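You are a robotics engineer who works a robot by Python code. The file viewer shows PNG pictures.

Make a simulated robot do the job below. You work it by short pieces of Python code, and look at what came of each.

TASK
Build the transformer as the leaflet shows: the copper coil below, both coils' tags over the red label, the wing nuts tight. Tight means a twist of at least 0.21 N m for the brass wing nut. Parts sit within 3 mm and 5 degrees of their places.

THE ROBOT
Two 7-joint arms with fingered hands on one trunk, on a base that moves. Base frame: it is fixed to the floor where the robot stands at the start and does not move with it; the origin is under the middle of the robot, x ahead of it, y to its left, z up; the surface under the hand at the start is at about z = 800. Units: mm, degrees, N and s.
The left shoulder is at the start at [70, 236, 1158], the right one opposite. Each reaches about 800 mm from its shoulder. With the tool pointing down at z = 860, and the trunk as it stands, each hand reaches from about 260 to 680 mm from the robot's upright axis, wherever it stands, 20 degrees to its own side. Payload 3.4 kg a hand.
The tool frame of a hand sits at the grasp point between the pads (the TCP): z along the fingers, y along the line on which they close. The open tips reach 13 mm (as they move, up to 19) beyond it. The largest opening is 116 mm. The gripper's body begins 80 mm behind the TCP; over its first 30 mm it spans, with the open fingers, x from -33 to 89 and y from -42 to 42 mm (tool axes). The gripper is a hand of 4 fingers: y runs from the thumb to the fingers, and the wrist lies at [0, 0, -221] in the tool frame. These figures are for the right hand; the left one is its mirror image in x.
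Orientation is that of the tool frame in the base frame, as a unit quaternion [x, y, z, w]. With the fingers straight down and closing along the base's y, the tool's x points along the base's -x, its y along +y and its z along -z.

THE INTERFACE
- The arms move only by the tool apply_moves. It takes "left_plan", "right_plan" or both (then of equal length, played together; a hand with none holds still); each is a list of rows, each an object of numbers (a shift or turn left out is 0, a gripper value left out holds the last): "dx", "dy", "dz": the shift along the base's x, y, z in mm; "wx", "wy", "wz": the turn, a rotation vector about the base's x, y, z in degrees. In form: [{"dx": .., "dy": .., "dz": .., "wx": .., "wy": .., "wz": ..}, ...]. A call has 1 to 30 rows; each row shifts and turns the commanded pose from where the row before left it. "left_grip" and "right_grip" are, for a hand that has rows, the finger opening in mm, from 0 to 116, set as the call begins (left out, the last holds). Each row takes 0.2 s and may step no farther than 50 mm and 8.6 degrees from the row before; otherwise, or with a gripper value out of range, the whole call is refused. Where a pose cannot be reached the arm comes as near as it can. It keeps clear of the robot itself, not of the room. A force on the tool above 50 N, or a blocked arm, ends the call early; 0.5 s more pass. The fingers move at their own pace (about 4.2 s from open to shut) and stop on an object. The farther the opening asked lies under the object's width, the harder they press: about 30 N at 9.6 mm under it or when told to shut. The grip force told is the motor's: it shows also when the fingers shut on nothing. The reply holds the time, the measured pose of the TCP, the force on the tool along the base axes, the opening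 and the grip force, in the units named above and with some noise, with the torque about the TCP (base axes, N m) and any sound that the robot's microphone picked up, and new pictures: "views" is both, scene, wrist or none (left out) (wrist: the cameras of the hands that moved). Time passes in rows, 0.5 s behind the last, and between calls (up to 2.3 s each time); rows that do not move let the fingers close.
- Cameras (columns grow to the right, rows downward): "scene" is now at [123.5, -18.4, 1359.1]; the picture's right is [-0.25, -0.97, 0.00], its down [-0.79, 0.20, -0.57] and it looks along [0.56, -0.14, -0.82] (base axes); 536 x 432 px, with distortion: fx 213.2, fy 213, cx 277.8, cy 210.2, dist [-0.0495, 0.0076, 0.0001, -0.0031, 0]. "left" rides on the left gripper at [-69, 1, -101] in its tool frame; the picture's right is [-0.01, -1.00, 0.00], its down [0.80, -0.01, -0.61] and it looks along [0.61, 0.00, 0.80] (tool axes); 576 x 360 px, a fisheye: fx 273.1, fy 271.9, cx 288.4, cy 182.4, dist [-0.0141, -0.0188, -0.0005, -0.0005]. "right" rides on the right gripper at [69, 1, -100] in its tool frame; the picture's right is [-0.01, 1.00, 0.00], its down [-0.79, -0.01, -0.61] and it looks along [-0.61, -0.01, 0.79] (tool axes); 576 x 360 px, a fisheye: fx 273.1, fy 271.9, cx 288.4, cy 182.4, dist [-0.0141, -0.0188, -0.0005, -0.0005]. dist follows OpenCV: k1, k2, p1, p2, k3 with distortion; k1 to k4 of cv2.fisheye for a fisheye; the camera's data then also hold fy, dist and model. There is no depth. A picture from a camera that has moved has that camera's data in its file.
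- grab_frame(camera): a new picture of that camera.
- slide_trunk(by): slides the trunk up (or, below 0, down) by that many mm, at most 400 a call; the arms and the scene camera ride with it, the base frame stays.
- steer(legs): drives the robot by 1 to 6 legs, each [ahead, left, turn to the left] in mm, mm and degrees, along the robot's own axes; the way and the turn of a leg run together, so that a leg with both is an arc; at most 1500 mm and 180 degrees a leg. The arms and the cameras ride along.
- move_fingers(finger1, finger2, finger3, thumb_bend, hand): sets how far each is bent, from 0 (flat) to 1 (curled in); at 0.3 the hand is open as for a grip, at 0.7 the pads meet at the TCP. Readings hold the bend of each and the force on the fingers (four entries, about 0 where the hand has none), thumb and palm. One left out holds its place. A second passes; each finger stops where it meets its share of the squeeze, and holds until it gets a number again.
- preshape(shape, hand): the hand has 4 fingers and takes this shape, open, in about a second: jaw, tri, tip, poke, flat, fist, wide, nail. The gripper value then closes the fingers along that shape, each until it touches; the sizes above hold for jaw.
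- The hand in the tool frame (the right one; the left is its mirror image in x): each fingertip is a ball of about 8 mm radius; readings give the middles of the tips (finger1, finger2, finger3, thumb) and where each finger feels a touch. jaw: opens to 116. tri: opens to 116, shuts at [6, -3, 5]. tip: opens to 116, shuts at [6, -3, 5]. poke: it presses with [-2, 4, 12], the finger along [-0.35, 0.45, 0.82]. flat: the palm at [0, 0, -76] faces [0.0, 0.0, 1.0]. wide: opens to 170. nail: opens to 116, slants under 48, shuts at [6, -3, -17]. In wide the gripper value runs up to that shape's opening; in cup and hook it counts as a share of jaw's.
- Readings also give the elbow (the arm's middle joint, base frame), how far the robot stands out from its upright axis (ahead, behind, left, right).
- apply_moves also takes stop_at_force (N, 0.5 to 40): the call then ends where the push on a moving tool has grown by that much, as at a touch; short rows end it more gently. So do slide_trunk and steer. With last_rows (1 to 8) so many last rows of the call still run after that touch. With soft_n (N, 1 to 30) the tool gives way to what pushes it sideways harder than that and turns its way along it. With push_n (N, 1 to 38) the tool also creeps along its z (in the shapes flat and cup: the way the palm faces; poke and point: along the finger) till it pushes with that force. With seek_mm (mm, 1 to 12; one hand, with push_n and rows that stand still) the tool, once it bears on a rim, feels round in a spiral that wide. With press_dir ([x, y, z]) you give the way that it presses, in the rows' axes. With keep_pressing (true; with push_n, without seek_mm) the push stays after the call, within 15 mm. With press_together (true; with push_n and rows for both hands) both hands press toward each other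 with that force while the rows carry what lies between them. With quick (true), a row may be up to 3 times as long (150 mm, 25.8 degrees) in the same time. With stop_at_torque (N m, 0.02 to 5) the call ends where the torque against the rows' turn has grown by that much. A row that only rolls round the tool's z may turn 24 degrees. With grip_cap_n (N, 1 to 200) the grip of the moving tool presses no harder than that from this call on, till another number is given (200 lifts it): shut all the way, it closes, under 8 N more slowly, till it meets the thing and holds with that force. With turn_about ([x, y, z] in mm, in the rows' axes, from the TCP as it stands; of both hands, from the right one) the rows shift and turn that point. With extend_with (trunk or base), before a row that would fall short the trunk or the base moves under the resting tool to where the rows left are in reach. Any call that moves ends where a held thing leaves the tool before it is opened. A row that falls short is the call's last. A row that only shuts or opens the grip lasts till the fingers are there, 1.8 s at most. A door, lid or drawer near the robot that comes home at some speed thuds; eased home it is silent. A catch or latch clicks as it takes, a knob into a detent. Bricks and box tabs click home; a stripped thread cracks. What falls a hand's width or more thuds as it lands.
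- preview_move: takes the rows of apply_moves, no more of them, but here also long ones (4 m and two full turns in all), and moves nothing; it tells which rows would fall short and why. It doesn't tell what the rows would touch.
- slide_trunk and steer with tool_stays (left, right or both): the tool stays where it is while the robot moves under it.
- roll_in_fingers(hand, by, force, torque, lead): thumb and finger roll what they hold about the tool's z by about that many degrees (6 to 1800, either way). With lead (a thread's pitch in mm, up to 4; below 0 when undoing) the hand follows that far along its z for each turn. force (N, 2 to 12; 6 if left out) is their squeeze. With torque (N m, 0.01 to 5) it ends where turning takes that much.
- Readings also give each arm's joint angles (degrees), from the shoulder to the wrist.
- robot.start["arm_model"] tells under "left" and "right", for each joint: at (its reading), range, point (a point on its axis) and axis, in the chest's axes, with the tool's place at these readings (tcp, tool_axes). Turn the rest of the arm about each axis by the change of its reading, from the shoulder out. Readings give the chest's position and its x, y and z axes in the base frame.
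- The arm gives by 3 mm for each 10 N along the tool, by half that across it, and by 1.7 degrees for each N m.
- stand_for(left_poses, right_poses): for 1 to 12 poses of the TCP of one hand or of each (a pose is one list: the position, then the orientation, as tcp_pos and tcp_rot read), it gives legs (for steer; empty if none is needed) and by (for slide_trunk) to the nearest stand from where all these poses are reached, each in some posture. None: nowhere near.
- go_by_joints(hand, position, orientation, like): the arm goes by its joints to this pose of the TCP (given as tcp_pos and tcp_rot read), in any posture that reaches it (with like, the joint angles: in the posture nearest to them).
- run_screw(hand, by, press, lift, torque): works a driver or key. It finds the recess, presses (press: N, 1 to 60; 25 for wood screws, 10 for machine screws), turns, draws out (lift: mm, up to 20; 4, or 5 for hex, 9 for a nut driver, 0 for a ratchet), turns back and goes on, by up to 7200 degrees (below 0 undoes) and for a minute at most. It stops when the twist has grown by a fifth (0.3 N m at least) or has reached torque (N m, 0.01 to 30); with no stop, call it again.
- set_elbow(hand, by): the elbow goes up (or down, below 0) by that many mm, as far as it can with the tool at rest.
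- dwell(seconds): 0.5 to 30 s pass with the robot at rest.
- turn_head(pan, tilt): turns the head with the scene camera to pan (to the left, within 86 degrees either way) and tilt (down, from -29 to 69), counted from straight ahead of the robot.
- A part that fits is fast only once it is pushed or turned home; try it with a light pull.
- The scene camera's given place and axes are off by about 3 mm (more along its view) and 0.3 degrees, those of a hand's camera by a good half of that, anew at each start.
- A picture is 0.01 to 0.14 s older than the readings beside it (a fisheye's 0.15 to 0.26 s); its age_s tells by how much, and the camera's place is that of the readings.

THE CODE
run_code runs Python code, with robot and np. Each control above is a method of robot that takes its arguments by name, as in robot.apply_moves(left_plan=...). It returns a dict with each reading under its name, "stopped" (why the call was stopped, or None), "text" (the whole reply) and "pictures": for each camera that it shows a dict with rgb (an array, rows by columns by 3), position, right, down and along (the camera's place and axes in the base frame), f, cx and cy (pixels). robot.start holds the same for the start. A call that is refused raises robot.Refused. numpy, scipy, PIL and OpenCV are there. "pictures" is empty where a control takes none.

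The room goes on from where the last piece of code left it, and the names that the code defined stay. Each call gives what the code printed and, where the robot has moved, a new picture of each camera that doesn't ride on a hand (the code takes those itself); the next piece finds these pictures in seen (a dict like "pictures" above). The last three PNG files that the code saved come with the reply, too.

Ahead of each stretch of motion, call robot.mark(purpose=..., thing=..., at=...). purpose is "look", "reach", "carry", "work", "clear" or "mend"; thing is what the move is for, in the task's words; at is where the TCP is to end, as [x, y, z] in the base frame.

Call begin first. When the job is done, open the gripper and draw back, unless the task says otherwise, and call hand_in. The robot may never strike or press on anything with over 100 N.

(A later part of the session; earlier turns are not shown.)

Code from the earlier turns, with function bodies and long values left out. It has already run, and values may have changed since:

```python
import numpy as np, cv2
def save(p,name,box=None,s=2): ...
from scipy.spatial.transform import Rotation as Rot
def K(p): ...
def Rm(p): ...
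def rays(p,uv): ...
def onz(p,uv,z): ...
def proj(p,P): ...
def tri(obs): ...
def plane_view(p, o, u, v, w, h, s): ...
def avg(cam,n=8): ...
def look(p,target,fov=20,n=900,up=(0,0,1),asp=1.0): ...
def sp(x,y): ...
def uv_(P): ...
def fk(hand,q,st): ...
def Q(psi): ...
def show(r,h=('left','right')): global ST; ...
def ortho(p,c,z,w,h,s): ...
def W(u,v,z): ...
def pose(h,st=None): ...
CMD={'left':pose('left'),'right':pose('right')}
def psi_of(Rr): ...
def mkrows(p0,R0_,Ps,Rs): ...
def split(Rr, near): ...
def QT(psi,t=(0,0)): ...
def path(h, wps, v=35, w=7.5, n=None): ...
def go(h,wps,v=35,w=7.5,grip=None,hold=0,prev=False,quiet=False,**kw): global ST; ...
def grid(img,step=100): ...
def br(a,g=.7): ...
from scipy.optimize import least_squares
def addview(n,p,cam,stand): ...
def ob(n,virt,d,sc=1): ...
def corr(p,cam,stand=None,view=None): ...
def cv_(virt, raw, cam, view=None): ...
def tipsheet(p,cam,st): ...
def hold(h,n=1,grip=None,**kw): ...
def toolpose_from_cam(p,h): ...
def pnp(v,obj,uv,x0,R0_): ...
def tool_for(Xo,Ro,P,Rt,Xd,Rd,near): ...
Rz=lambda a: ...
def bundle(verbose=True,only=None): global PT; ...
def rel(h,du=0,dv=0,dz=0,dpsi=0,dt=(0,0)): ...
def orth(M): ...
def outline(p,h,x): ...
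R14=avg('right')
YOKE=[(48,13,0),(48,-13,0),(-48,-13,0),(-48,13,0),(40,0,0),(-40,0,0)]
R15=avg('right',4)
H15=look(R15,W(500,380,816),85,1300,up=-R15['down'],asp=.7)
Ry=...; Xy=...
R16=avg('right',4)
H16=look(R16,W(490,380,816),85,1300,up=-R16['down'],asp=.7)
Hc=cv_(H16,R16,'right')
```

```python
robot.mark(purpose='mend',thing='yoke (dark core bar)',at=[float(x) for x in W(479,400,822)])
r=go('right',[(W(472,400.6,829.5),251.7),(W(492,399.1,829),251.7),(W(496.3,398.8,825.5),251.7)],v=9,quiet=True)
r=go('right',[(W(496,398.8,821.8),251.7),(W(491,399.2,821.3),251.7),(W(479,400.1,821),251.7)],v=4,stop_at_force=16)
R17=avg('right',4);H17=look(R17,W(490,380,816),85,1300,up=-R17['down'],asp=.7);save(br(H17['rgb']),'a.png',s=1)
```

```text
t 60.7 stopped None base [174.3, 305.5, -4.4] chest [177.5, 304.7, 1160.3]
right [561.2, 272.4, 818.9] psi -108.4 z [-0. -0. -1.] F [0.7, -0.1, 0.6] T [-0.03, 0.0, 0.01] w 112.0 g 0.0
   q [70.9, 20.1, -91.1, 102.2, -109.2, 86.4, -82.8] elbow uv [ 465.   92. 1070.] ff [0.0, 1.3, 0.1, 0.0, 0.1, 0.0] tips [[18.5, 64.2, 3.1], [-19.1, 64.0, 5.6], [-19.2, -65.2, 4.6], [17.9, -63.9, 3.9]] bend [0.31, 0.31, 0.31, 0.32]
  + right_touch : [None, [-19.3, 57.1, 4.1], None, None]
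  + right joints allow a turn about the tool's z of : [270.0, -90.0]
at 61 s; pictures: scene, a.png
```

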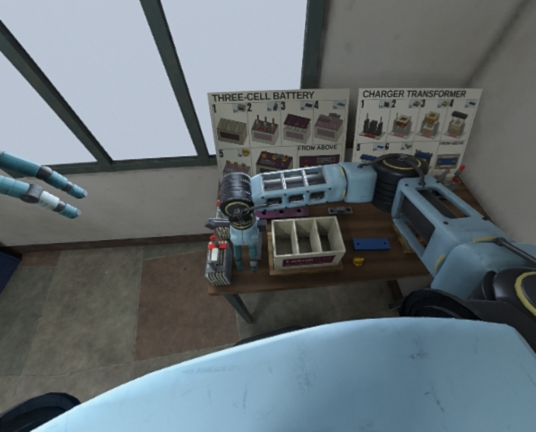

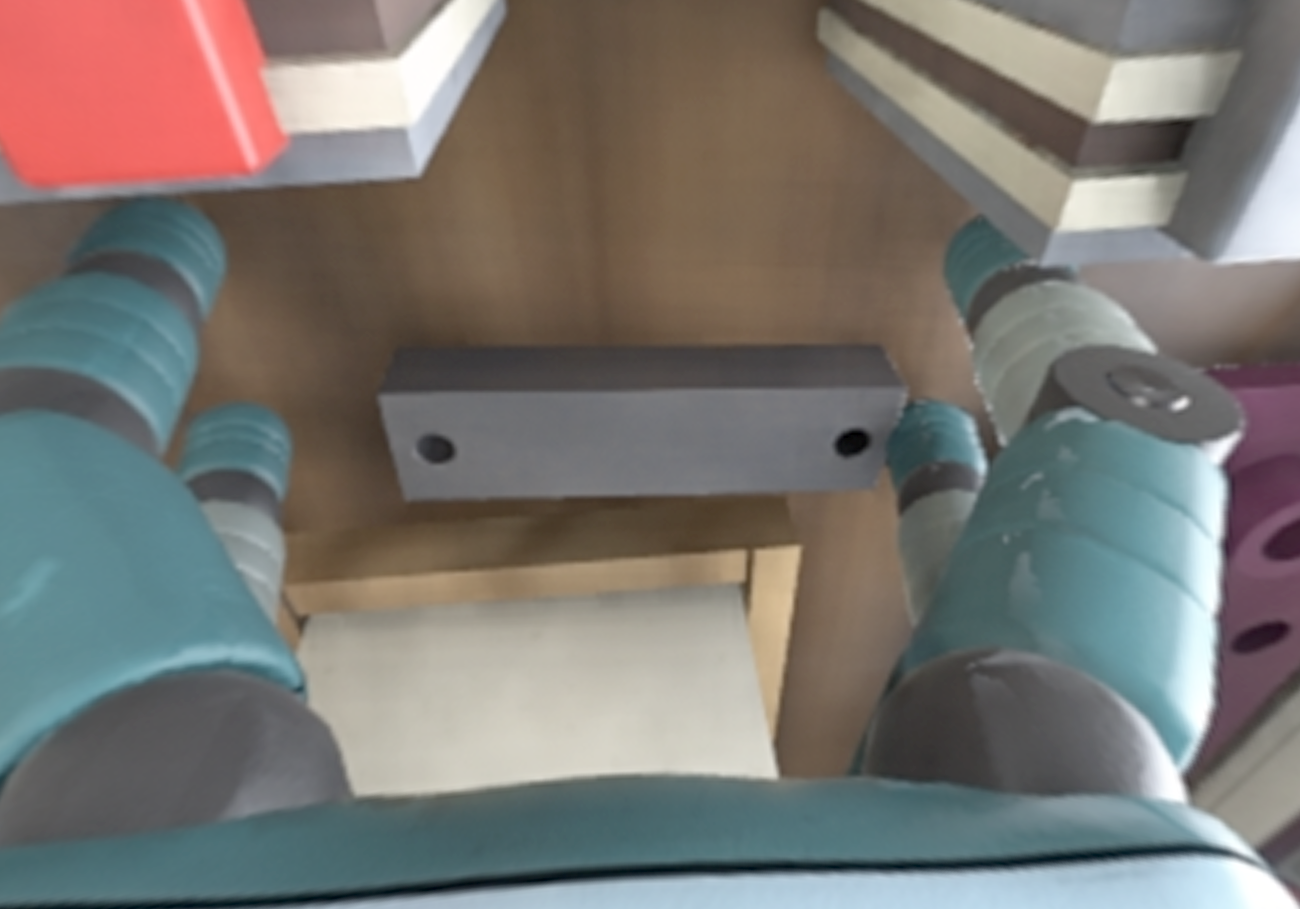

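```python
Hc=cv_(H17,R17,'right')
Xy,Ry=pnp(Hc,YOKE+[(48,13,-16),(-48,13,-16)],[(910,389),(872,490),(406,502),(377,393),(852,442),(435,448),(882,345),(397,348)],W(486,378,816),Rz(-18));print(uv_(Xy),Ry.as_euler('xyz',degrees=True))
P,Rt=toolpose_from_cam(R17,'right');d=Rt.inv().apply(Xy-P);print(uv_(P),d)
sh=Rt.apply([d[0]+19.2,d[1]+.5,0]);print(uv_(sh))
robot.mark(purpose='reach',thing='yoke (dark core bar)',at=[float(x) for x in W(487,399,815)])
p0=CMD['right'][0]
if np.linalg.norm(sh)<12:
    r=go('right',[(p0+sh*[1,1,0]+[0,0,-5],251.7)],v=6,grip=103,quiet=True);print(r['right_tcp_pos'],r['right_force'],r['right_finger forces'])
    r=hold('right',1,grip=85,grip_cap_n=16)
R18=avg('right',4);H18=look(R18,W(490,380,816),85,1300,up=-R18['down'],asp=.7);save(br(H18['rgb']),'a.png',s=1)
```

```text
pnp rms 1.4
[[488.19 378.16 815.45]] [ -0.2    0.6  -18.21]
[[479.48 398.48 820.1 ]] [-19.56  10.32   4.66]
[[10.76 -1.21 -0.05]]
[571.1, 268.7, 815.3] [0.2, -0.5, 0.2] [0.0, 0.0, 0.0, 0.1, 0.0, 0.1]
t 63.4 stopped None base [174.3, 305.5, -4.4] chest [177.6, 304.8, 1160.3]
right [570.8, 267.3, 815.7] psi -108.6 z [-0.  0. -1.] F [-0.6, 0.1, -2.7] T [0.06, -0.04, 0.0] w 85.4 g 0.0
   q [70.7, 20.2, -91.2, 99.9, -109.2, 85.4, -84.9] elbow uv [ 463.   93. 1071.] ff [0.0, 3.2, 3.4, 0.0, 0.0, 0.0] tips [[19.0, 50.1, 5.0], [-18.5, 55.6, 4.8], [-19.2, -53.8, 4.1], [18.2, -50.4, 5.0]] bend [0.41, 0.38, 0.38, 0.41]
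  + left_mean force : [-0.17, -0.03, 0.1]
  + right_mean force : [-0.12, 0.05, -0.46]
  + right_touch : [None, [-19.0, 48.3, 2.0], [-19.4, -48.7, 1.5], None]
  + right joints allow a turn about the tool's z of : [280.0, -90.0]
at 63 s; pictures: scene, a.png
```

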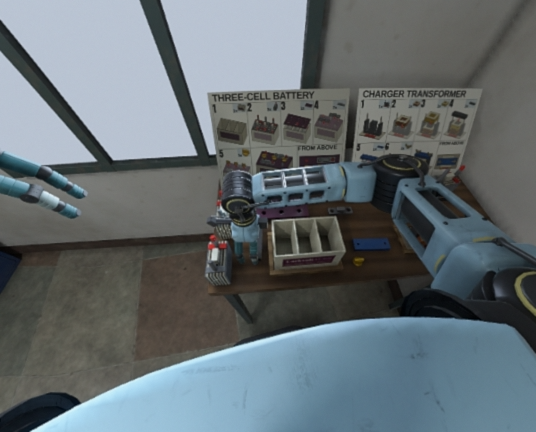

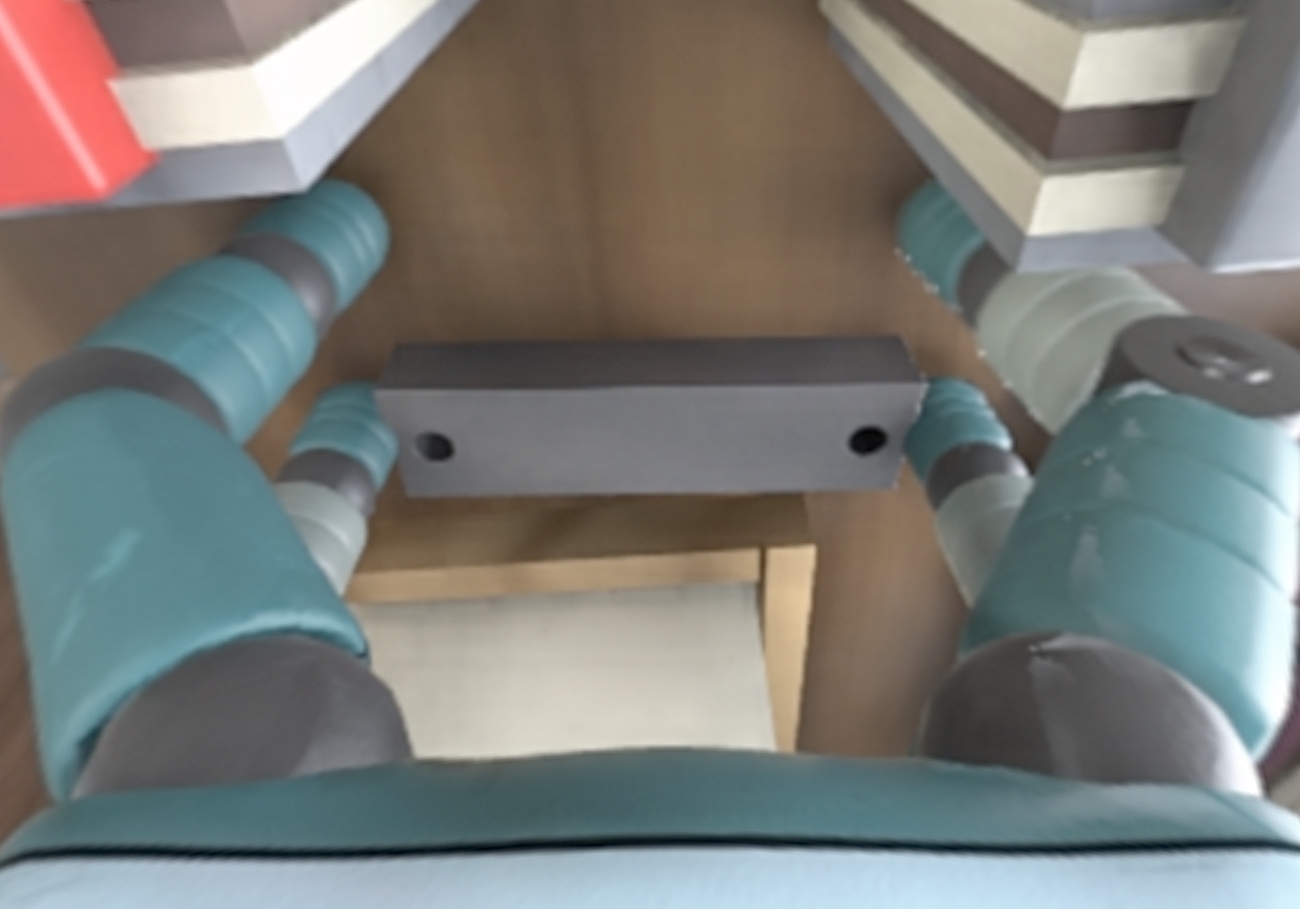

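```python
r=robot.move_fingers(finger2=0.55,finger3=0.55,hand='right');show(r,'right')
R18=avg('right',4);H18=look(R18,W(490,380,816),85,1300,up=-R18['down'],asp=.7);save(br(H18['rgb']),'a.png',s=1)
```

```text
t 64.4 stopped None base [174.3, 305.5, -4.4] chest [177.7, 304.7, 1160.3]
right [571.0, 266.8, 815.7] psi -108.4 z [-0.01  0.   -1.  ] F [-0.5, 0.6, -0.8] T [0.03, -0.04, 0.02] w 85.6 g 4.6
   q [70.7, 20.3, -91.2, 100.0, -109.1, 85.3, -85.0] elbow uv [ 463.   93. 1071.] ff [0.0, 5.0, 4.9, 0.1, 0.0, 0.0] tips [[19.0, 50.1, 5.0], [-18.7, 54.6, 5.1], [-19.2, -53.8, 4.1], [18.2, -50.4, 5.0]] bend [0.41, 0.38, 0.39, 0.41]
  + left_mean force : [0.14, -0.09, -0.17]
  + right_mean force : [-0.08, 0.13, 0.13]
  + right_touch : [None, [-19.5, 47.7, 1.8], [-17.7, -48.0, 1.6], None]
at 64 s; pictures: scene, a.png
```

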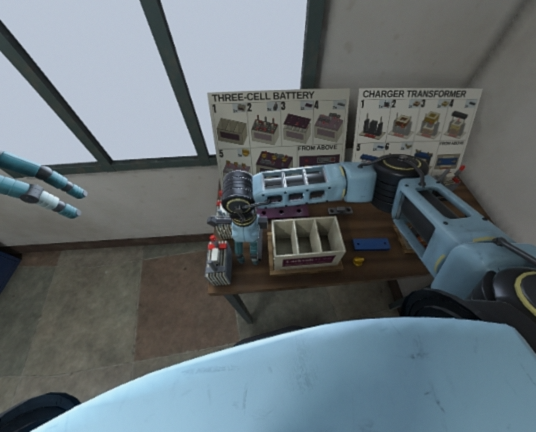

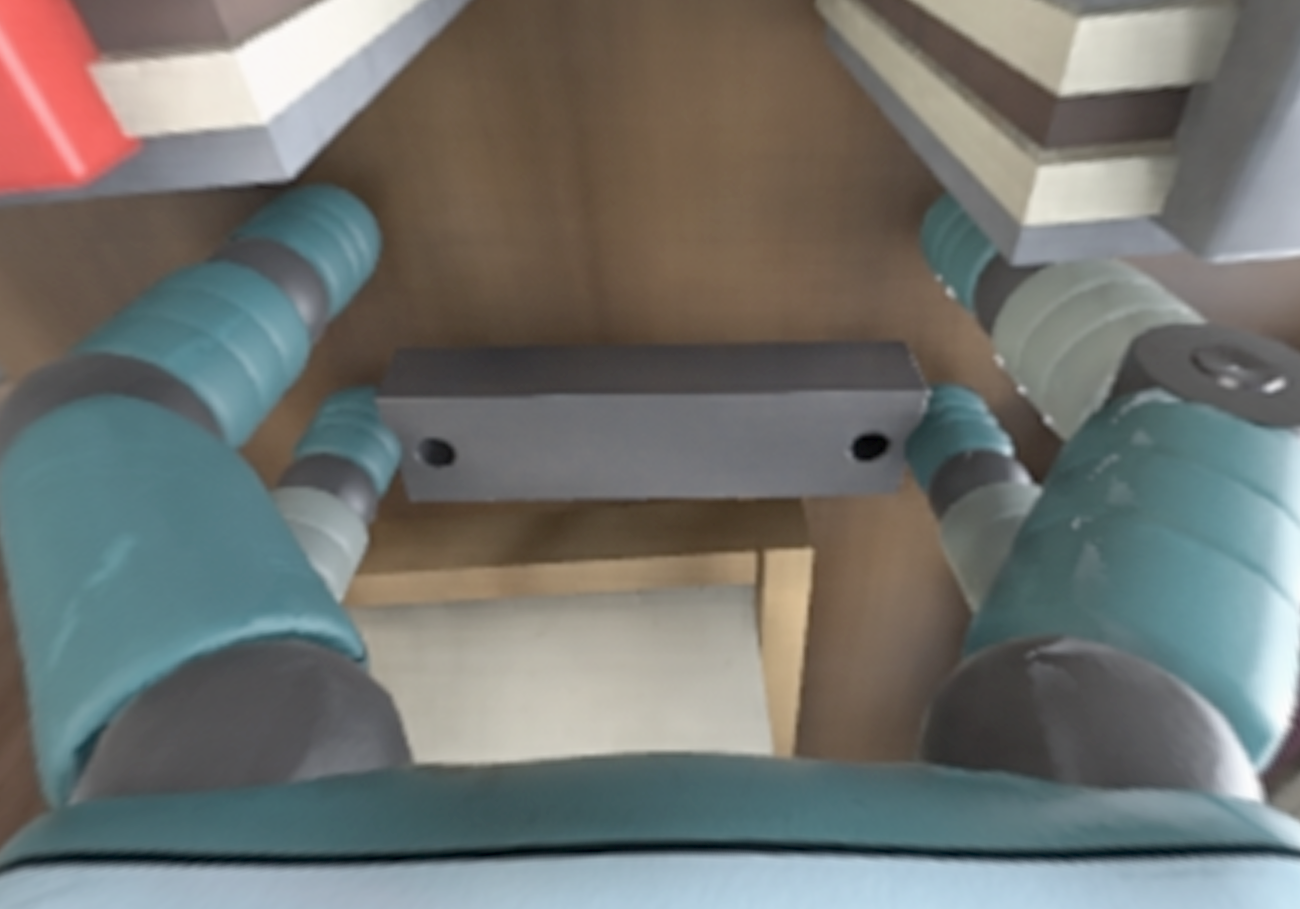

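```python
r=robot.apply_moves(right_plan=[dict(dx=0)],grip_cap_n=200);print(r['right_finger forces'],r['right_grasp_force'])
if min(r['right_finger forces'][1:3])<8:
    r=robot.move_fingers(finger2=0.6,finger3=0.6,hand='right')
show(r,'right')
```

```text
[0.0, 4.9, 4.9, 0.1, 0.0, 0.1] 4.7
t 65.6 stopped None base [174.3, 305.5, -4.4] chest [177.7, 304.7, 1160.3]
right [571.0, 266.8, 815.7] psi -108.4 z [-0.01  0.   -1.  ] F [0.7, 1.2, 0.3] T [0.07, -0.02, 0.01] w 85.6 g 8.0
   q [70.7, 20.3, -91.2, 100.0, -109.1, 85.3, -85.0] elbow uv [ 463.   93. 1071.] ff [0.0, 8.2, 8.3, 0.0, 0.0, 0.0] tips [[19.0, 50.1, 5.0], [-18.7, 54.6, 5.1], [-19.9, -52.6, 3.4], [18.2, -50.4, 5.0]] bend [0.41, 0.39, 0.39, 0.41]
  + left_mean force : [0.13, -0.14, 0.15]
  + right_mean force : [0.09, -0.01, -0.25]
  + right_touch : [None, [-19.2, 47.1, 2.0], [-18.9, -48.8, 1.7], None]
at 66 s; pictures: scene
```

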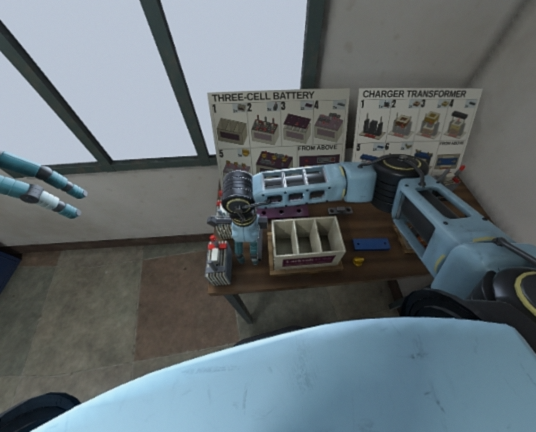

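```python
def toolview(p,t,fov,n=1300,asp=.7,h='right'):
    P,Rt=toolpose_from_cam(p,h);return look(p,P+Rt.apply(t),fov,n,up=-p['down'],asp=asp)
R18=avg('right',4)
robot.mark(purpose='carry',thing='yoke (dark core bar)',at=[float(x) for x in W(494,-116,881)])
r=go('right',[rel('right',0,0,25)],v=7,hold=2)
R19=avg('right',4);save(br(np.vstack([toolview(p,[-19,0,0],65,asp=.4)['rgb'] for p in(R18,R19)])),'a.png',s=1)
```

```text
t 67.1 stopped None base [174.3, 305.5, -4.4] chest [177.8, 304.7, 1160.3]
right [572.3, 267.8, 839.3] psi -108.4 z [-0.01  0.   -1.  ] F [1.1, 0.3, -3.1] T [0.08, -0.07, -0.03] w 85.6 g 8.0
   q [72.8, 20.6, -89.3, 101.7, -106.7, 87.9, -84.3] elbow uv [ 467.   91. 1080.] ff [0.0, 8.2, 8.2, 0.0, 0.0, 0.0] tips [[19.0, 50.1, 5.0], [-18.7, 52.9, 4.3], [-19.9, -52.6, 3.4], [18.2, -50.4, 5.0]] bend [0.41, 0.39, 0.39, 0.41]
  + left_mean force : [0.07, -0.08, -0.18]
  + right_mean force : [-0.18, 0.46, -2.86]
  + right_touch : [None, [-19.3, 47.6, 1.6], [-18.7, -48.1, 2.1], None]
  + right joints allow a turn about the tool's z of : [270.0, -90.0]
at 67 s; pictures: scene, a.png
```

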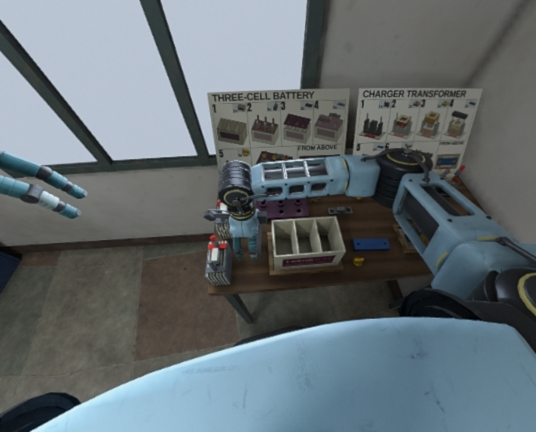

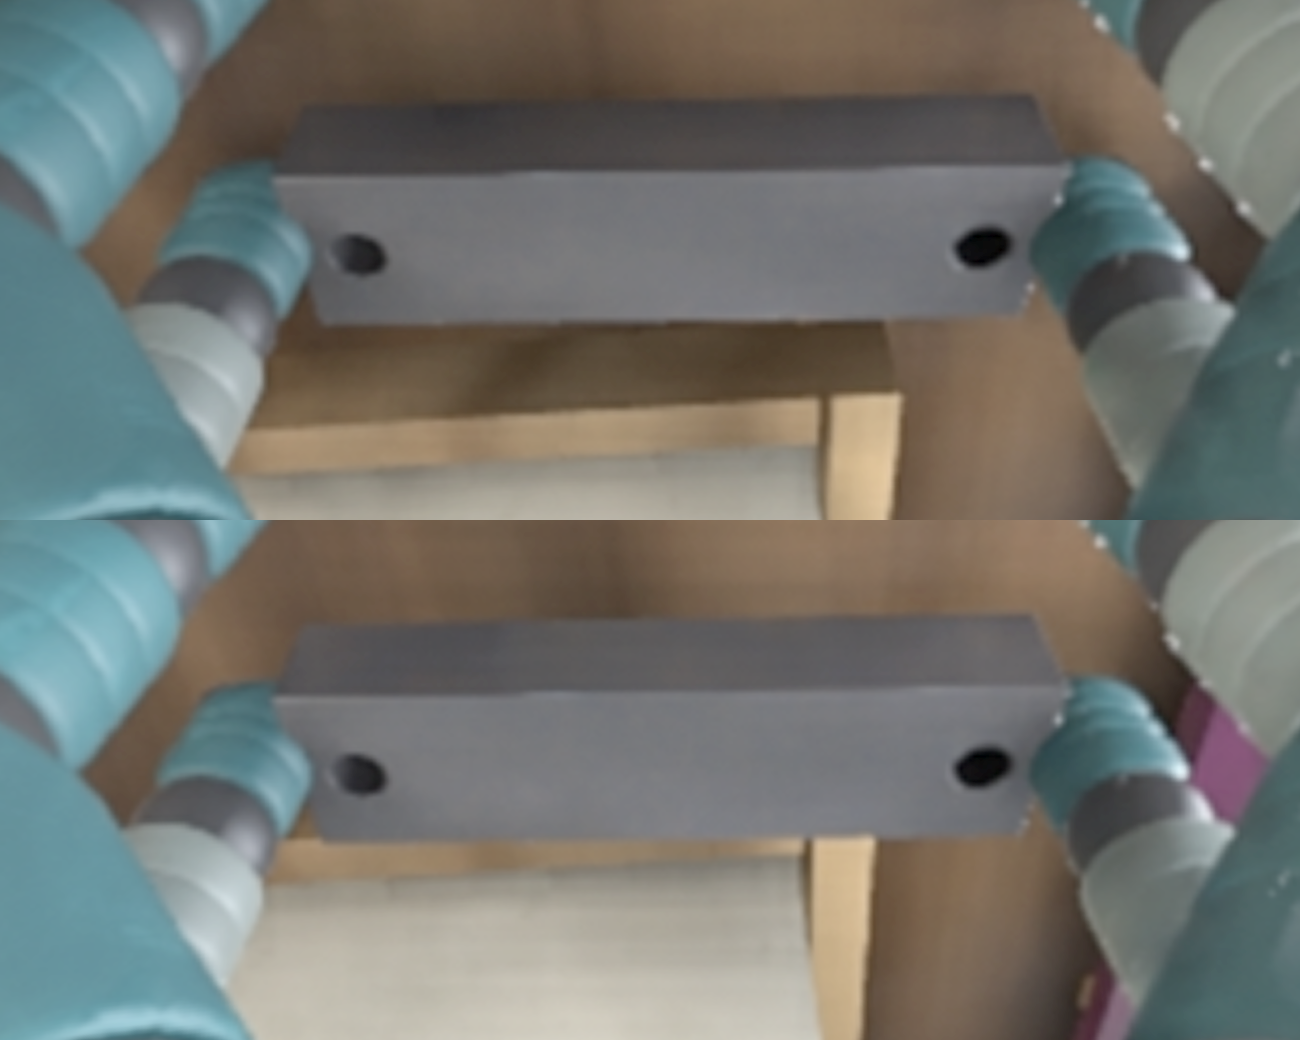

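```python
T19=toolview(R19,[-19,0,0],65,asp=.4)
Xy,Ry=pnp(cv_(T19,R19,'right'),YOKE+[(48,13,-16),(-48,13,-16)],[(1070,165),(1021,313),(325,323),(273,177),(983,247),(360,255),(1033,95),(303,107)],W(488,378,840),Rz(-18));print(uv_(Xy),Ry.as_euler('xyz',degrees=True))
P,Rt=toolpose_from_cam(R19,'right');print(Rt.inv().apply(Xy-P))
Pn,ps,t=tool_for(Xy,Rz(Ry.as_euler('xyz',degrees=True)[2]),P,Rt,W(474.9,-116.1,922),Rz(-13.75),166);print(uv_(Pn),ps,t)
wps=[rel('right',0,0,75),(W(520,340,940),238),(W(535,150,938),200),(Pn+W(6,50,6),ps+3),(Pn,ps)]
go('right',wps,prev=True)
r=go('right',wps,v=24,hold=1)
R20=avg('right');T20=toolview(R20,[-19,0,12],65,asp=.7);save(br(T20['rgb']),'a.png',s=1)
```

```text
pnp rms 2.07
[[490.43 377.58 839.5 ]] [  1.44   0.44 -18.04]
[-20.     1.14  -1.18]
[[473.87 -96.09 920.85]] 255.74829517009573 [0.12 0.27]
22 every row is in reach
right fingertips at the last pose, as now bent (base frame): [[490.0, -203.0, 915.0], [484.0, -240.0, 916.0], [381.0, -214.0, 916.0], [393.0, -179.0, 915.0]]
t 73.7 stopped None base [174.3, 305.5, -4.4] chest [176.2, 304.0, 1158.3]
right [436.4, -208.5, 921.0] psi -104.2 z [-0.01 -0.   -1.  ] F [0.0, -0.2, -3.1] T [0.04, -0.01, -0.02] w 86.0 g 8.2
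   q [70.8, 112.7, -78.7, 119.0, -86.8, 81.1, -163.1] elbow uv [ 178. -153. 1192.] ff [0.0, 8.3, 8.3, 0.0, 0.0, 0.0] tips [[19.0, 50.1, 5.0], [-18.7, 52.9, 4.3], [-19.9, -52.6, 3.4], [18.2, -50.4, 5.0]] bend [0.41, 0.39, 0.39, 0.41]
  + right_touch : [None, [-19.2, 47.6, 2.1], [-19.0, -48.3, 1.7], None]
  + right joints allow a turn about the tool's z of : [330.0, -10.0]
at 74 s; pictures: scene, a.png
```

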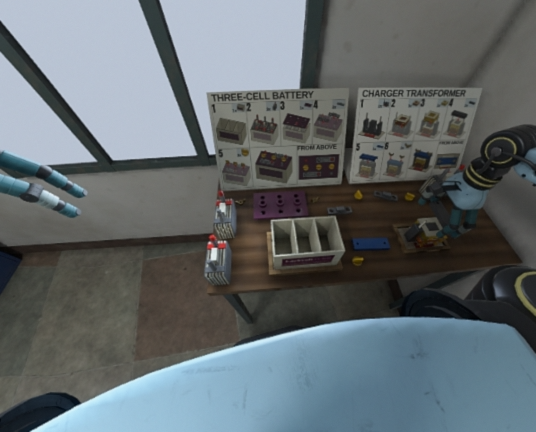

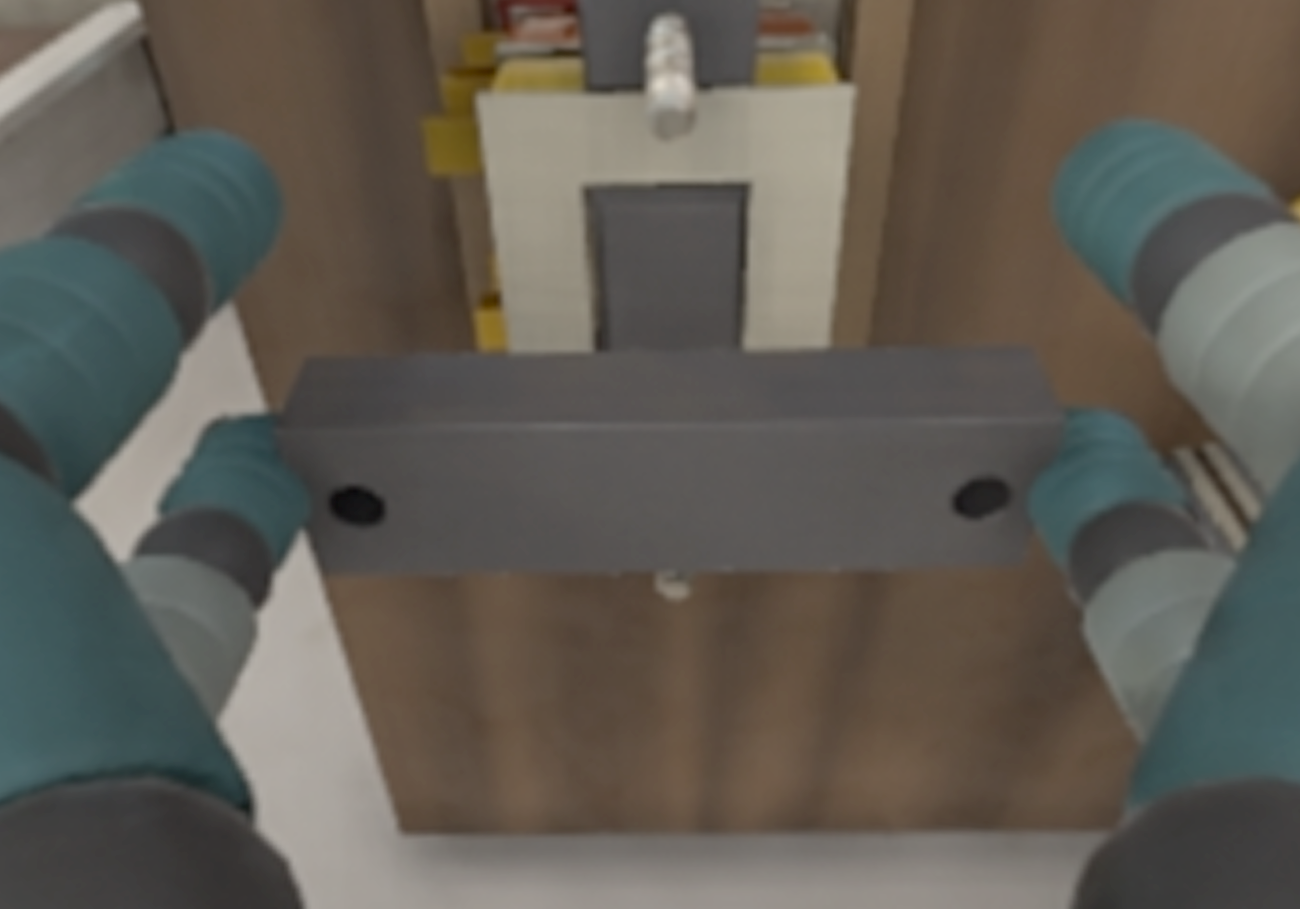

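```python
robot.mark(purpose='mend',thing='yoke (dark core bar)',at=[float(x) for x in W(495,-115,921)])
yz=Ry.as_euler('xyz',degrees=True)[2]
wps=[tool_for(Xy,Rz(yz),P,Rt,W(474.9,-116.1,922-k),Rz(-13.75-30*k),256-30*k)[:2] for k in(1,2,3)]
r=go('right',wps,v=24,w=8,hold=1)
R21=avg('right');T21=toolview(R21,[-19,0,22],65,asp=.7);save(br(T21['rgb']),'a.png',s=1)
```

```text
t 77.0 stopped None base [174.3, 305.5, -4.4] chest [176.2, 304.7, 1160.1]
right [454.4, -232.0, 917.2] psi -194.1 z [-0.  0. -1.] F [0.7, -0.8, -2.9] T [0.0, -0.06, 0.02] w 86.0 g 8.0
   q [71.4, 108.5, -79.2, 111.6, -87.2, 81.6, -76.7] elbow uv [ 195. -154. 1183.] ff [0.0, 8.4, 8.2, 0.0, 0.0, 0.0] tips [[19.0, 50.1, 5.0], [-18.7, 52.9, 4.3], [-19.9, -52.6, 3.4], [18.2, -50.4, 5.0]] bend [0.41, 0.39, 0.39, 0.41]
  + right_touch : [None, [-19.2, 47.3, 1.4], [-19.0, -47.9, 2.7], None]
  + right joints allow a turn about the tool's z of : [250.0, -90.0]
at 77 s; pictures: scene, a.png
```

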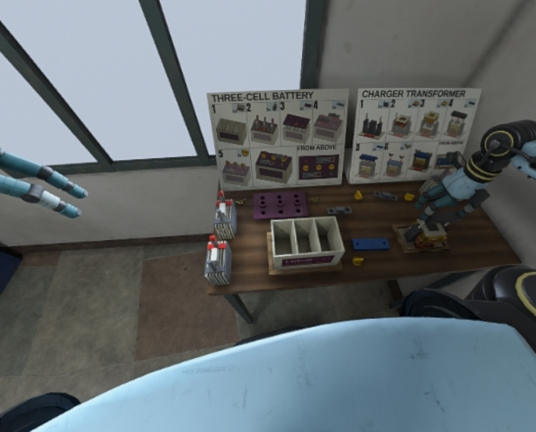

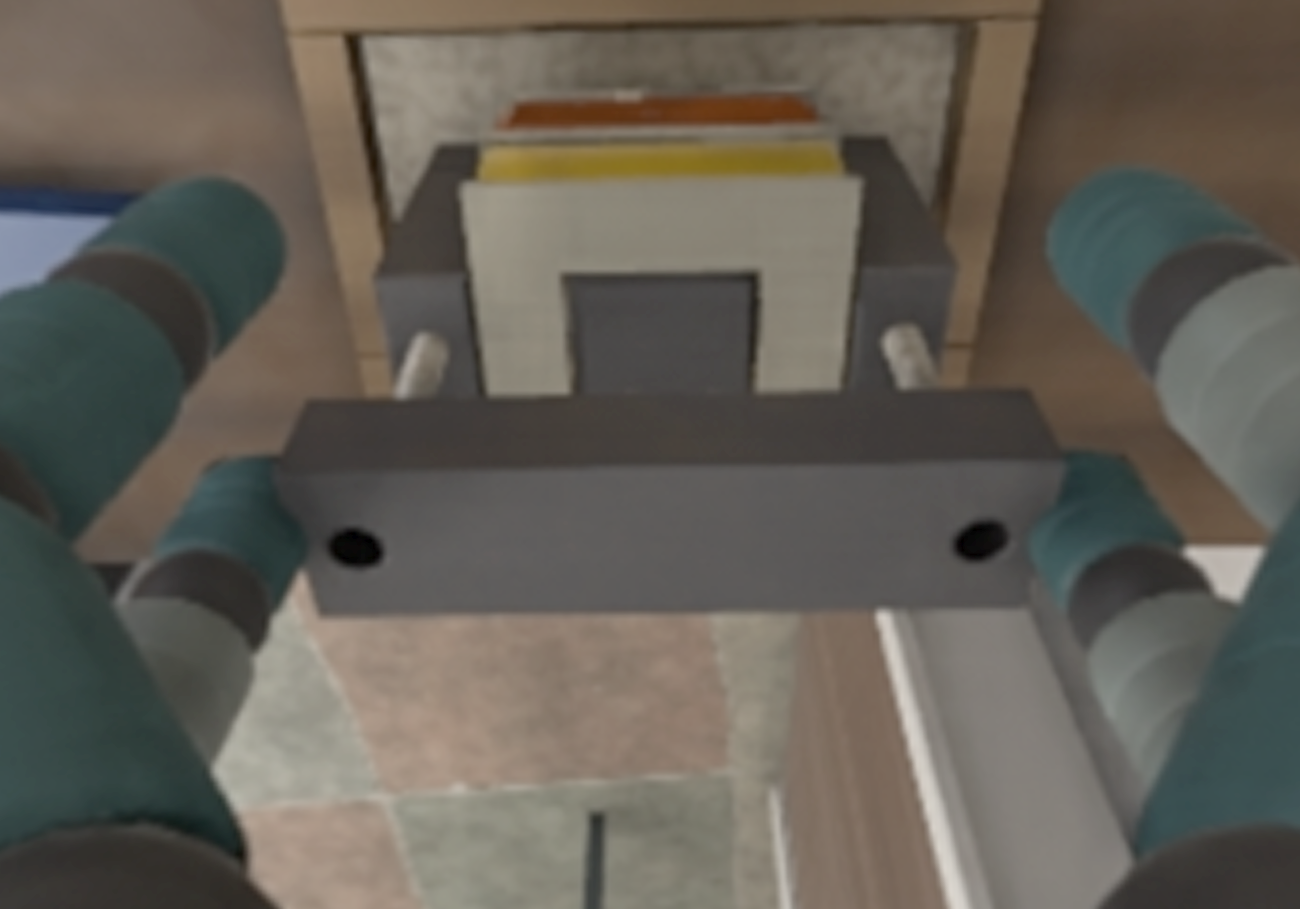

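```python
from scipy.ndimage import map_coordinates, gaussian_filter1d
def edge_meas(p,A,Bp,rng=2.0,pieces=None):
    A=np.array(A,float);Bp=np.array(Bp,float);Lpx=np.linalg.norm(np.diff(proj(p,[A,Bp]),axis=0))
    pieces=pieces or max(1,int(Lpx/9));out=[];img=p['rgb'].astype(float);off=np.arange(-rng-1.5,rng+1.51,.1)
    for i in range(pieces):
        t=(i+np.linspace(0.05,.95,13))/pieces;Pp=A+t[:,None]*(Bp-A);uv=proj(p,Pp);d=uv[-1]-uv[0];d/=np.linalg.norm(d);n=np.array([-d[1],d[0]])
        g=uv[:,None,:]+off[None,:,None]*n
        pr=np.stack([map_coordinates(img[...,c],[g[...,1],g[...,0]],order=1,mode='nearest').mean(0) for c in range(3)],1)
        gr=np.linalg.norm(gaussian_filter1d(pr,5,axis=0,order=1),axis=1)*10;gr[np.abs(off)>rng]=0;k=gr.argmax()
        if gr[k]>2.5 and abs(off[k])<rng-.11: out.append((t[6],uv[6]+off[k]*n,n,gr[k]))
    return out
def edgefit(p,segs,X,Rr,free=(0,1,2,3,4,5),pts=None,rngs=(3,1.8,1.2),quiet=False):
    X=np.array(X,float);free=list(free)
    for rng in rngs:
        O=[];UV=[];N=[]
        for a,b in segs:
            a=np.array(a,float);b=np.array(b,float)
            for t,uv,n,g in edge_meas(p,X+Rr.apply(a),X+Rr.apply(b),rng): O.append(a+t*(b-a));UV.append(uv);N.append(n)
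        for o,uv,w in (pts or []):
            for n in([w,0],[0,w]): O.append(o);UV.append(uv);N.append(n)
        O,UV,N=map(lambda a:np.array(a,float),(O,UV,N))
        def f(x):
            y=np.zeros(6);y[free]=x;return ((proj(p,X+y[:3]+(Rot.from_rotvec(y[3:],degrees=True)*Rr).apply(O))-UV)*N).sum(1)
        s=least_squares(f,np.zeros(len(free)),loss='soft_l1',f_scale=.25);y=np.zeros(6);y[free]=s.x;X=X+y[:3];Rr=Rot.from_rotvec(y[3:],degrees=True)*Rr
    if not quiet: print('edges',len(O),'rms',np.sqrt((s.fun**2).mean()).round(2),'uv',uv_(X)[0],'rpy',Rr.as_euler('xyz',degrees=True))
    return X,Rr
def draw(a,v,segs,X,Rr,col=(0,255,0)):
    for s in segs:
        q=proj(v,X+Rr.apply(np.array(s,float)));cv2.polylines(a,[np.round(q*16).astype(np.int32)],False,col,1,cv2.LINE_AA,4)
def circ(c,r,n=24): return [(c[0]+r*np.cos(t),c[1]+r*np.sin(t),c[2]) for t in np.linspace(0,2*np.pi,n+1)]
def circsegs(c,r,n=12): q=circ(c,r/np.cos(np.pi/n)**.67,n);return list(zip(q[:-1],q[1:]))
def studsegs(p,X,Rr,x,z0,z1,rad=3,y=0):
    c=Rr.inv().apply(p['position']-X)-[x,y,0];n=np.array([-c[1],c[0],0]);n*=rad/np.linalg.norm(n)
    return [(np.array([x,y,z0])+s*n,np.array([x,y,z1])+s*n) for s in(1,-1)]
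p=corr(R21,'right');Tc=cv_(T21,R21,'right')
Xy1,Ry1=pnp(Tc,YOKE+[(48,13,-16),(-48,13,-16)],[(1066,459),(1025,606),(320,615),(273,472),(982,540),(356,548),(1027,389),(306,401)],W(475,-116,919),Rz(-103.75));print(uv_(Xy1),Ry1.as_euler('xyz',degrees=True))
YS=[((-45,13,0),(45,13,0)),((-45,-13,0),(45,-13,0)),((-45,13,-16),(45,13,-16)),((48,13,-15),(48,13,-3)),((-48,13,-15),(-48,13,-3))]+circsegs((40,0,0),3.4)+circsegs((-40,0,0),3.4)
Xy2,Ry2=edgefit(p,YS,Xy1,Ry1)
Xc,Rc=W(474.9,-116.1,864.6),Rz(-103.75)
CS=studsegs(p,Xc,Rc,40,1,13)+studsegs(p,Xc,Rc,-40,1,13)+[((s*48,13,-60),(s*48,13,-3)) for s in(1,-1)]+[((s*48,12,-1),(s*48,-5,-1)) for s in(1,-1)]+[((s*47,13,-64),(s*42,13,-64)) for s in(1,-1)]+[((s*46,12.6,-.4),(s*34,12.6,-.4)) for s in(1,-1)]+circsegs((40,0,0),3)[1:5]+circsegs((-40,0,0),3)[1:5]
Xc2,Rc2=edgefit(p,CS,Xc,Rc,free=(0,1,2,5))
a=np.ascontiguousarray(br(T21['rgb'],.6));draw(a,Tc,YS,Xy2,Ry2);draw(a,Tc,CS+[circ((40,0,34),2),circ((-40,0,34),2)],Xc2,Rc2,(255,0,0));save(a,'a.png',s=1)
print('cmd',uv_(CMD['right'][0]),'cam-tcp',uv_(toolpose_from_cam(R21,'right')[0]))
p20=corr(R20,'right');T20c=cv_(T20,R20,'right')
X20,Rr20=edgefit(p20,YS,*pnp(T20c,YOKE[4:]+[(48,13,-16),(-48,13,-16),(48,-13,0),(-48,-13,0)],[(981,497),(357,505),(1030,346),(305,358),(1022,563),(325,573)],W(475,-116,922),Rz(-13.75)))
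print(uv_(onz(T20c,[(671,118),(673,587)],898.7)),uv_(onz(T20c,[(670,32)],864.6)))
```

```text
pnp rms 2.34
[[ 476.32 -116.7   919.95]] [   1.73   -0.48 -103.01]
edges 83 rms 0.42 uv [ 476.21 -116.5   919.89] rpy [   1.91   -0.85 -102.73]
edges 25 rms 0.38 uv [ 475.71 -117.04  867.67] rpy [   0.      0.   -103.43]
cmd [[ 494.91 -115.07  917.85]] cam-tcp [[ 496.37 -115.92  918.77]]
pnp rms 2.41
edges 84 rms 0.41 uv [ 474.09 -116.25  922.5 ] rpy [  0.17   0.16 -13.71]
[[ 474.93  -74.99  898.7 ]
 [ 474.88 -156.65  898.7 ]] [[475.08 -74.8  864.6 ]]
at 77 s; pictures: a.png
```

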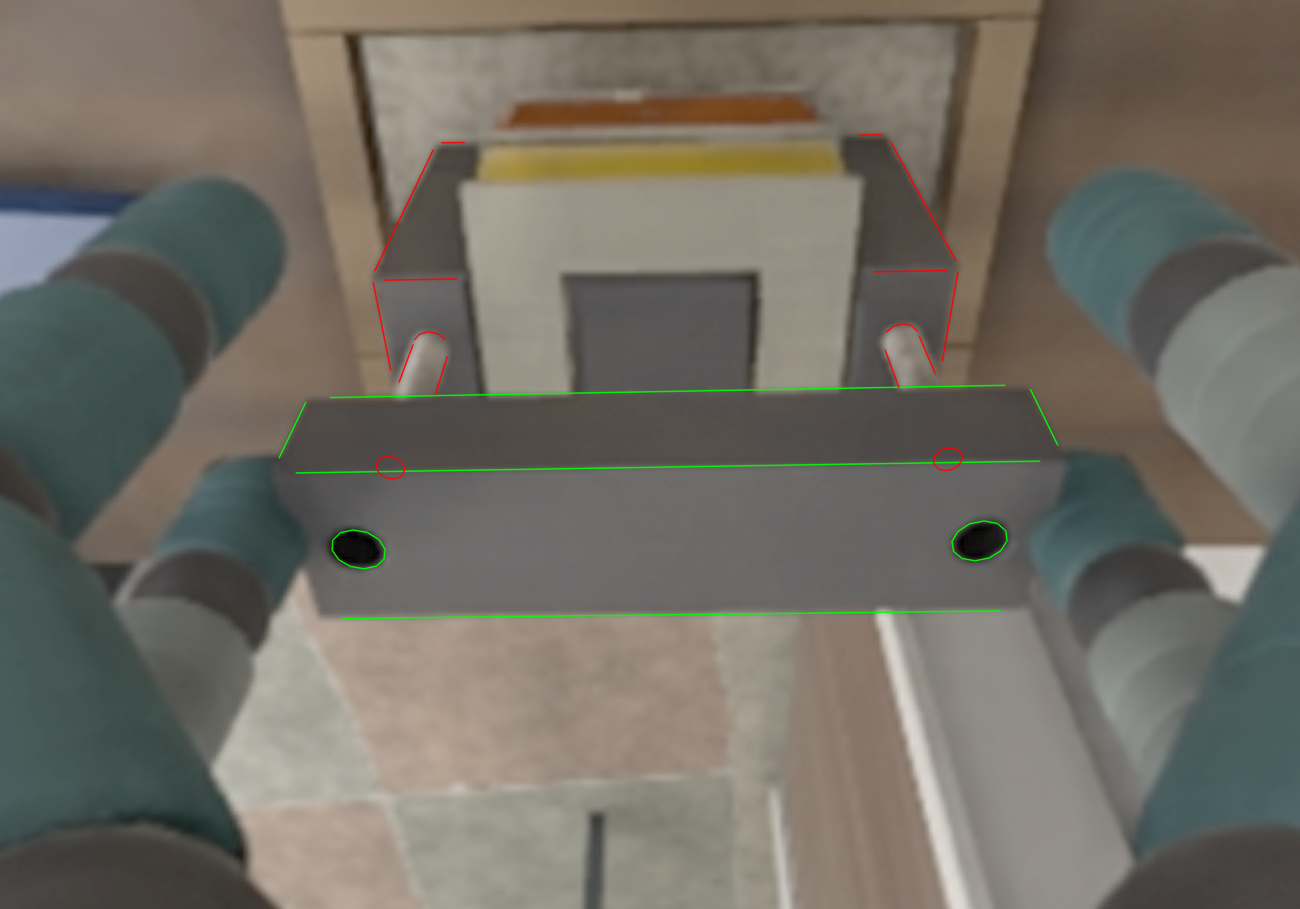

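```python
def shapefit(p,segf,d0,X,Rr,free,rngs=(3,2,1.2)):
    X=np.array(X,float);free=list(free);d=np.array(d0,float)
    for rng in rngs:
        I=[];T=[];UV=[];N=[]
        for i,(a,b) in enumerate(segf(*d)):
            for t,uv,n,g in edge_meas(p,X+Rr.apply(a),X+Rr.apply(b),rng): I.append(i);T.append(t);UV.append(uv);N.append(n)
        T,UV,N=map(np.array,(T,UV,N))
        def f(x):
            S=np.array(segf(*x[len(free):]),float)[I];O=S[:,0]+T[:,None]*(S[:,1]-S[:,0]);y=np.zeros(6);y[free]=x[:len(free)]
            return np.r_[((proj(p,X+y[:3]+(Rot.from_rotvec(y[3:],degrees=True)*Rr).apply(O))-UV)*N).sum(1),(x[len(free):]-d0)*.05]
        s=least_squares(f,np.r_[np.zeros(len(free)),d],loss='soft_l1',f_scale=.25);y=np.zeros(6);y[free]=s.x[:len(free)];X=X+y[:3];Rr=Rot.from_rotvec(y[3:],degrees=True)*Rr;d=s.x[len(free):]
    print('edges',len(I),'rms',np.sqrt((s.fun**2).mean()).round(2),'uv',uv_(X)[0],'rpy',Rr.as_euler('xyz',degrees=True),'dims',d)
    return X,Rr,d
def ysegs(L,w,h,rh): return [((-45,w,0),(45,w,0)),((-45,-w,0),(45,-w,0)),((-45,w,-h),(45,w,-h)),((L,w,-15),(L,w,-3)),((-L,w,-15),(-L,w,-3))]+circsegs((40,0,0),rh)+circsegs((-40,0,0),rh)
ds=[]
for raw,X0 in[(R17,W(488.19,378.16,815.45)),(R14,W(506.8,376.96,815.37)),(R18,toolpose_from_cam(R18,'right')[0]+toolpose_from_cam(R18,'right')[1].apply([-20,1.1,-1.2]))]:
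    ds.append(shapefit(corr(raw,'right'),ysegs,[48,13,16,3.4],X0,Rz(-18.15),(0,1,2,5))[2])
dY=np.mean([ds[0],ds[2]],0)
for raw,X0,R0_ in[(R19,Xy,Ry),(R20,X20,Rr20),(R21,Xy2,Ry2)]:
    Xq,Rq=edgefit(corr(raw,'right'),ysegs(*dY),X0,R0_);Pq,Rtq=toolpose_from_cam(raw,'right');print('  holes at bottom in tool',Rtq.inv().apply(Xq+Rq.apply([(40,0,-16),(-40,0,-16)])-Pq).ravel())
print('holes',uv_(Xq+Rq.apply([(40,0,-16),(-40,0,-16)])))
def csegs(L,w,h,rs): return studsegs(p,Xc,Rc,40,1,13,rs)+studsegs(p,Xc,Rc,-40,1,13,rs)+[((s*L,w,-60),(s*L,w,-3)) for s in(1,-1)]+[((s*L,12,-1),(s*L,-5,-1)) for s in(1,-1)]+[((s*47,w,-h),(s*42,w,-h)) for s in(1,-1)]+[((s*46,w-.4,-.4),(s*34,w-.4,-.4)) for s in(1,-1)]+circsegs((40,0,0),rs)[1:5]+circsegs((-40,0,0),rs)[1:5]
Xc3,Rc3=edgefit(p,csegs(dY[0],dY[1],64,3),Xc2,Rc2,free=(0,1,2,5));print('studs',uv_(Xc3+Rc3.apply([(40,0,34),(-40,0,34)])))
Xc3,Rc3,_=shapefit(p,csegs,[48,13,64,3],Xc2,Rc2,(0,1,2,5));print('studs',uv_(Xc3+Rc3.apply([(40,0,34),(-40,0,34)])))
```

```text
edges 82 rms 0.2 uv [488.02 378.49 815.48] rpy [  0.     0.   -17.74] dims [47.64 12.97 15.43  3.52]
edges 69 rms 0.2 uv [506.76 377.09 815.65] rpy [  0.     0.   -18.49] dims [47.56 12.86 15.59  3.42]
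edges 84 rms 0.22 uv [488.73 378.12 816.29] rpy [  0.    0.  -17.8] dims [47.8  12.71 16.    3.48]
edges 84 rms 0.26 uv [490.23 378.02 839.84] rpy [  1.24  -0.33 -17.55]
  holes at bottom in tool [-18.55  41.06  14.04 -19.93 -38.92  14.92]
edges 84 rms 0.32 uv [ 474.06 -115.72  923.03] rpy [  0.12   0.12 -13.63]
  holes at bottom in tool [-18.73  40.85  14.14 -19.71 -39.15  14.43]
edges 83 rms 0.26 uv [ 476.68 -116.49  920.34] rpy [   1.78   -0.66 -102.91]
  holes at bottom in tool [-18.4   40.71  14.15 -19.81 -39.27  14.91]
holes [[ 477.87 -156.66  904.81]
 [ 476.49  -76.67  903.89]]
edges 24 rms 0.33 uv [ 476.04 -117.04  868.36] rpy [   0.      0.   -103.39]
studs [[ 476.39 -157.04  902.36]
 [ 475.68  -77.04  902.36]]
edges 28 rms 0.22 uv [ 475.93 -117.    868.76] rpy [   0.      0.   -103.28] dims [47.37 14.03 61.12  3.16]
studs [[ 476.36 -157.    902.76]
 [ 475.5   -77.01  902.76]]
at 77 s; pictures: none, as the robot has not moved
```

```python
robot.mark(purpose='carry',thing='yoke (dark core bar)',at=[float(x) for x in W(494,-115,879)])
r=go('right',[rel('right',-1.3,-.45,-.7,-.35),rel('right',-1.3,-.45,-11,-.35)],v=2,stop_at_force=4)
R22=avg('right',4);T22=toolview(R22,[-19,0,22],65,asp=.7);save(br(T22['rgb']),'a.png',s=1)
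```

```text
t 78.8 stopped None base [174.3, 305.5, -4.4] chest [176.2, 304.7, 1160.1]
right [452.3, -232.4, 907.5] psi -194.5 z [-0.  0. -1.] F [1.0, -0.7, -2.8] T [-0.04, -0.05, 0.02] w 86.0 g 8.2
   q [70.5, 108.7, -80.5, 111.5, -87.6, 79.4, -76.4] elbow uv [ 195. -157. 1185.] ff [0.0, 8.3, 8.3, 0.1, 0.0, 0.0] tips [[19.0, 50.1, 5.0], [-18.7, 52.9, 4.3], [-19.9, -52.6, 3.4], [18.2, -50.4, 5.0]] bend [0.41, 0.39, 0.39, 0.41]
  + right_touch : [None, [-18.7, 48.1, 2.1], [-19.3, -48.4, 2.5], None]
  + right joints allow a turn about the tool's z of : [240.0, -90.0]
at 79 s; pictures: scene, a.png
```

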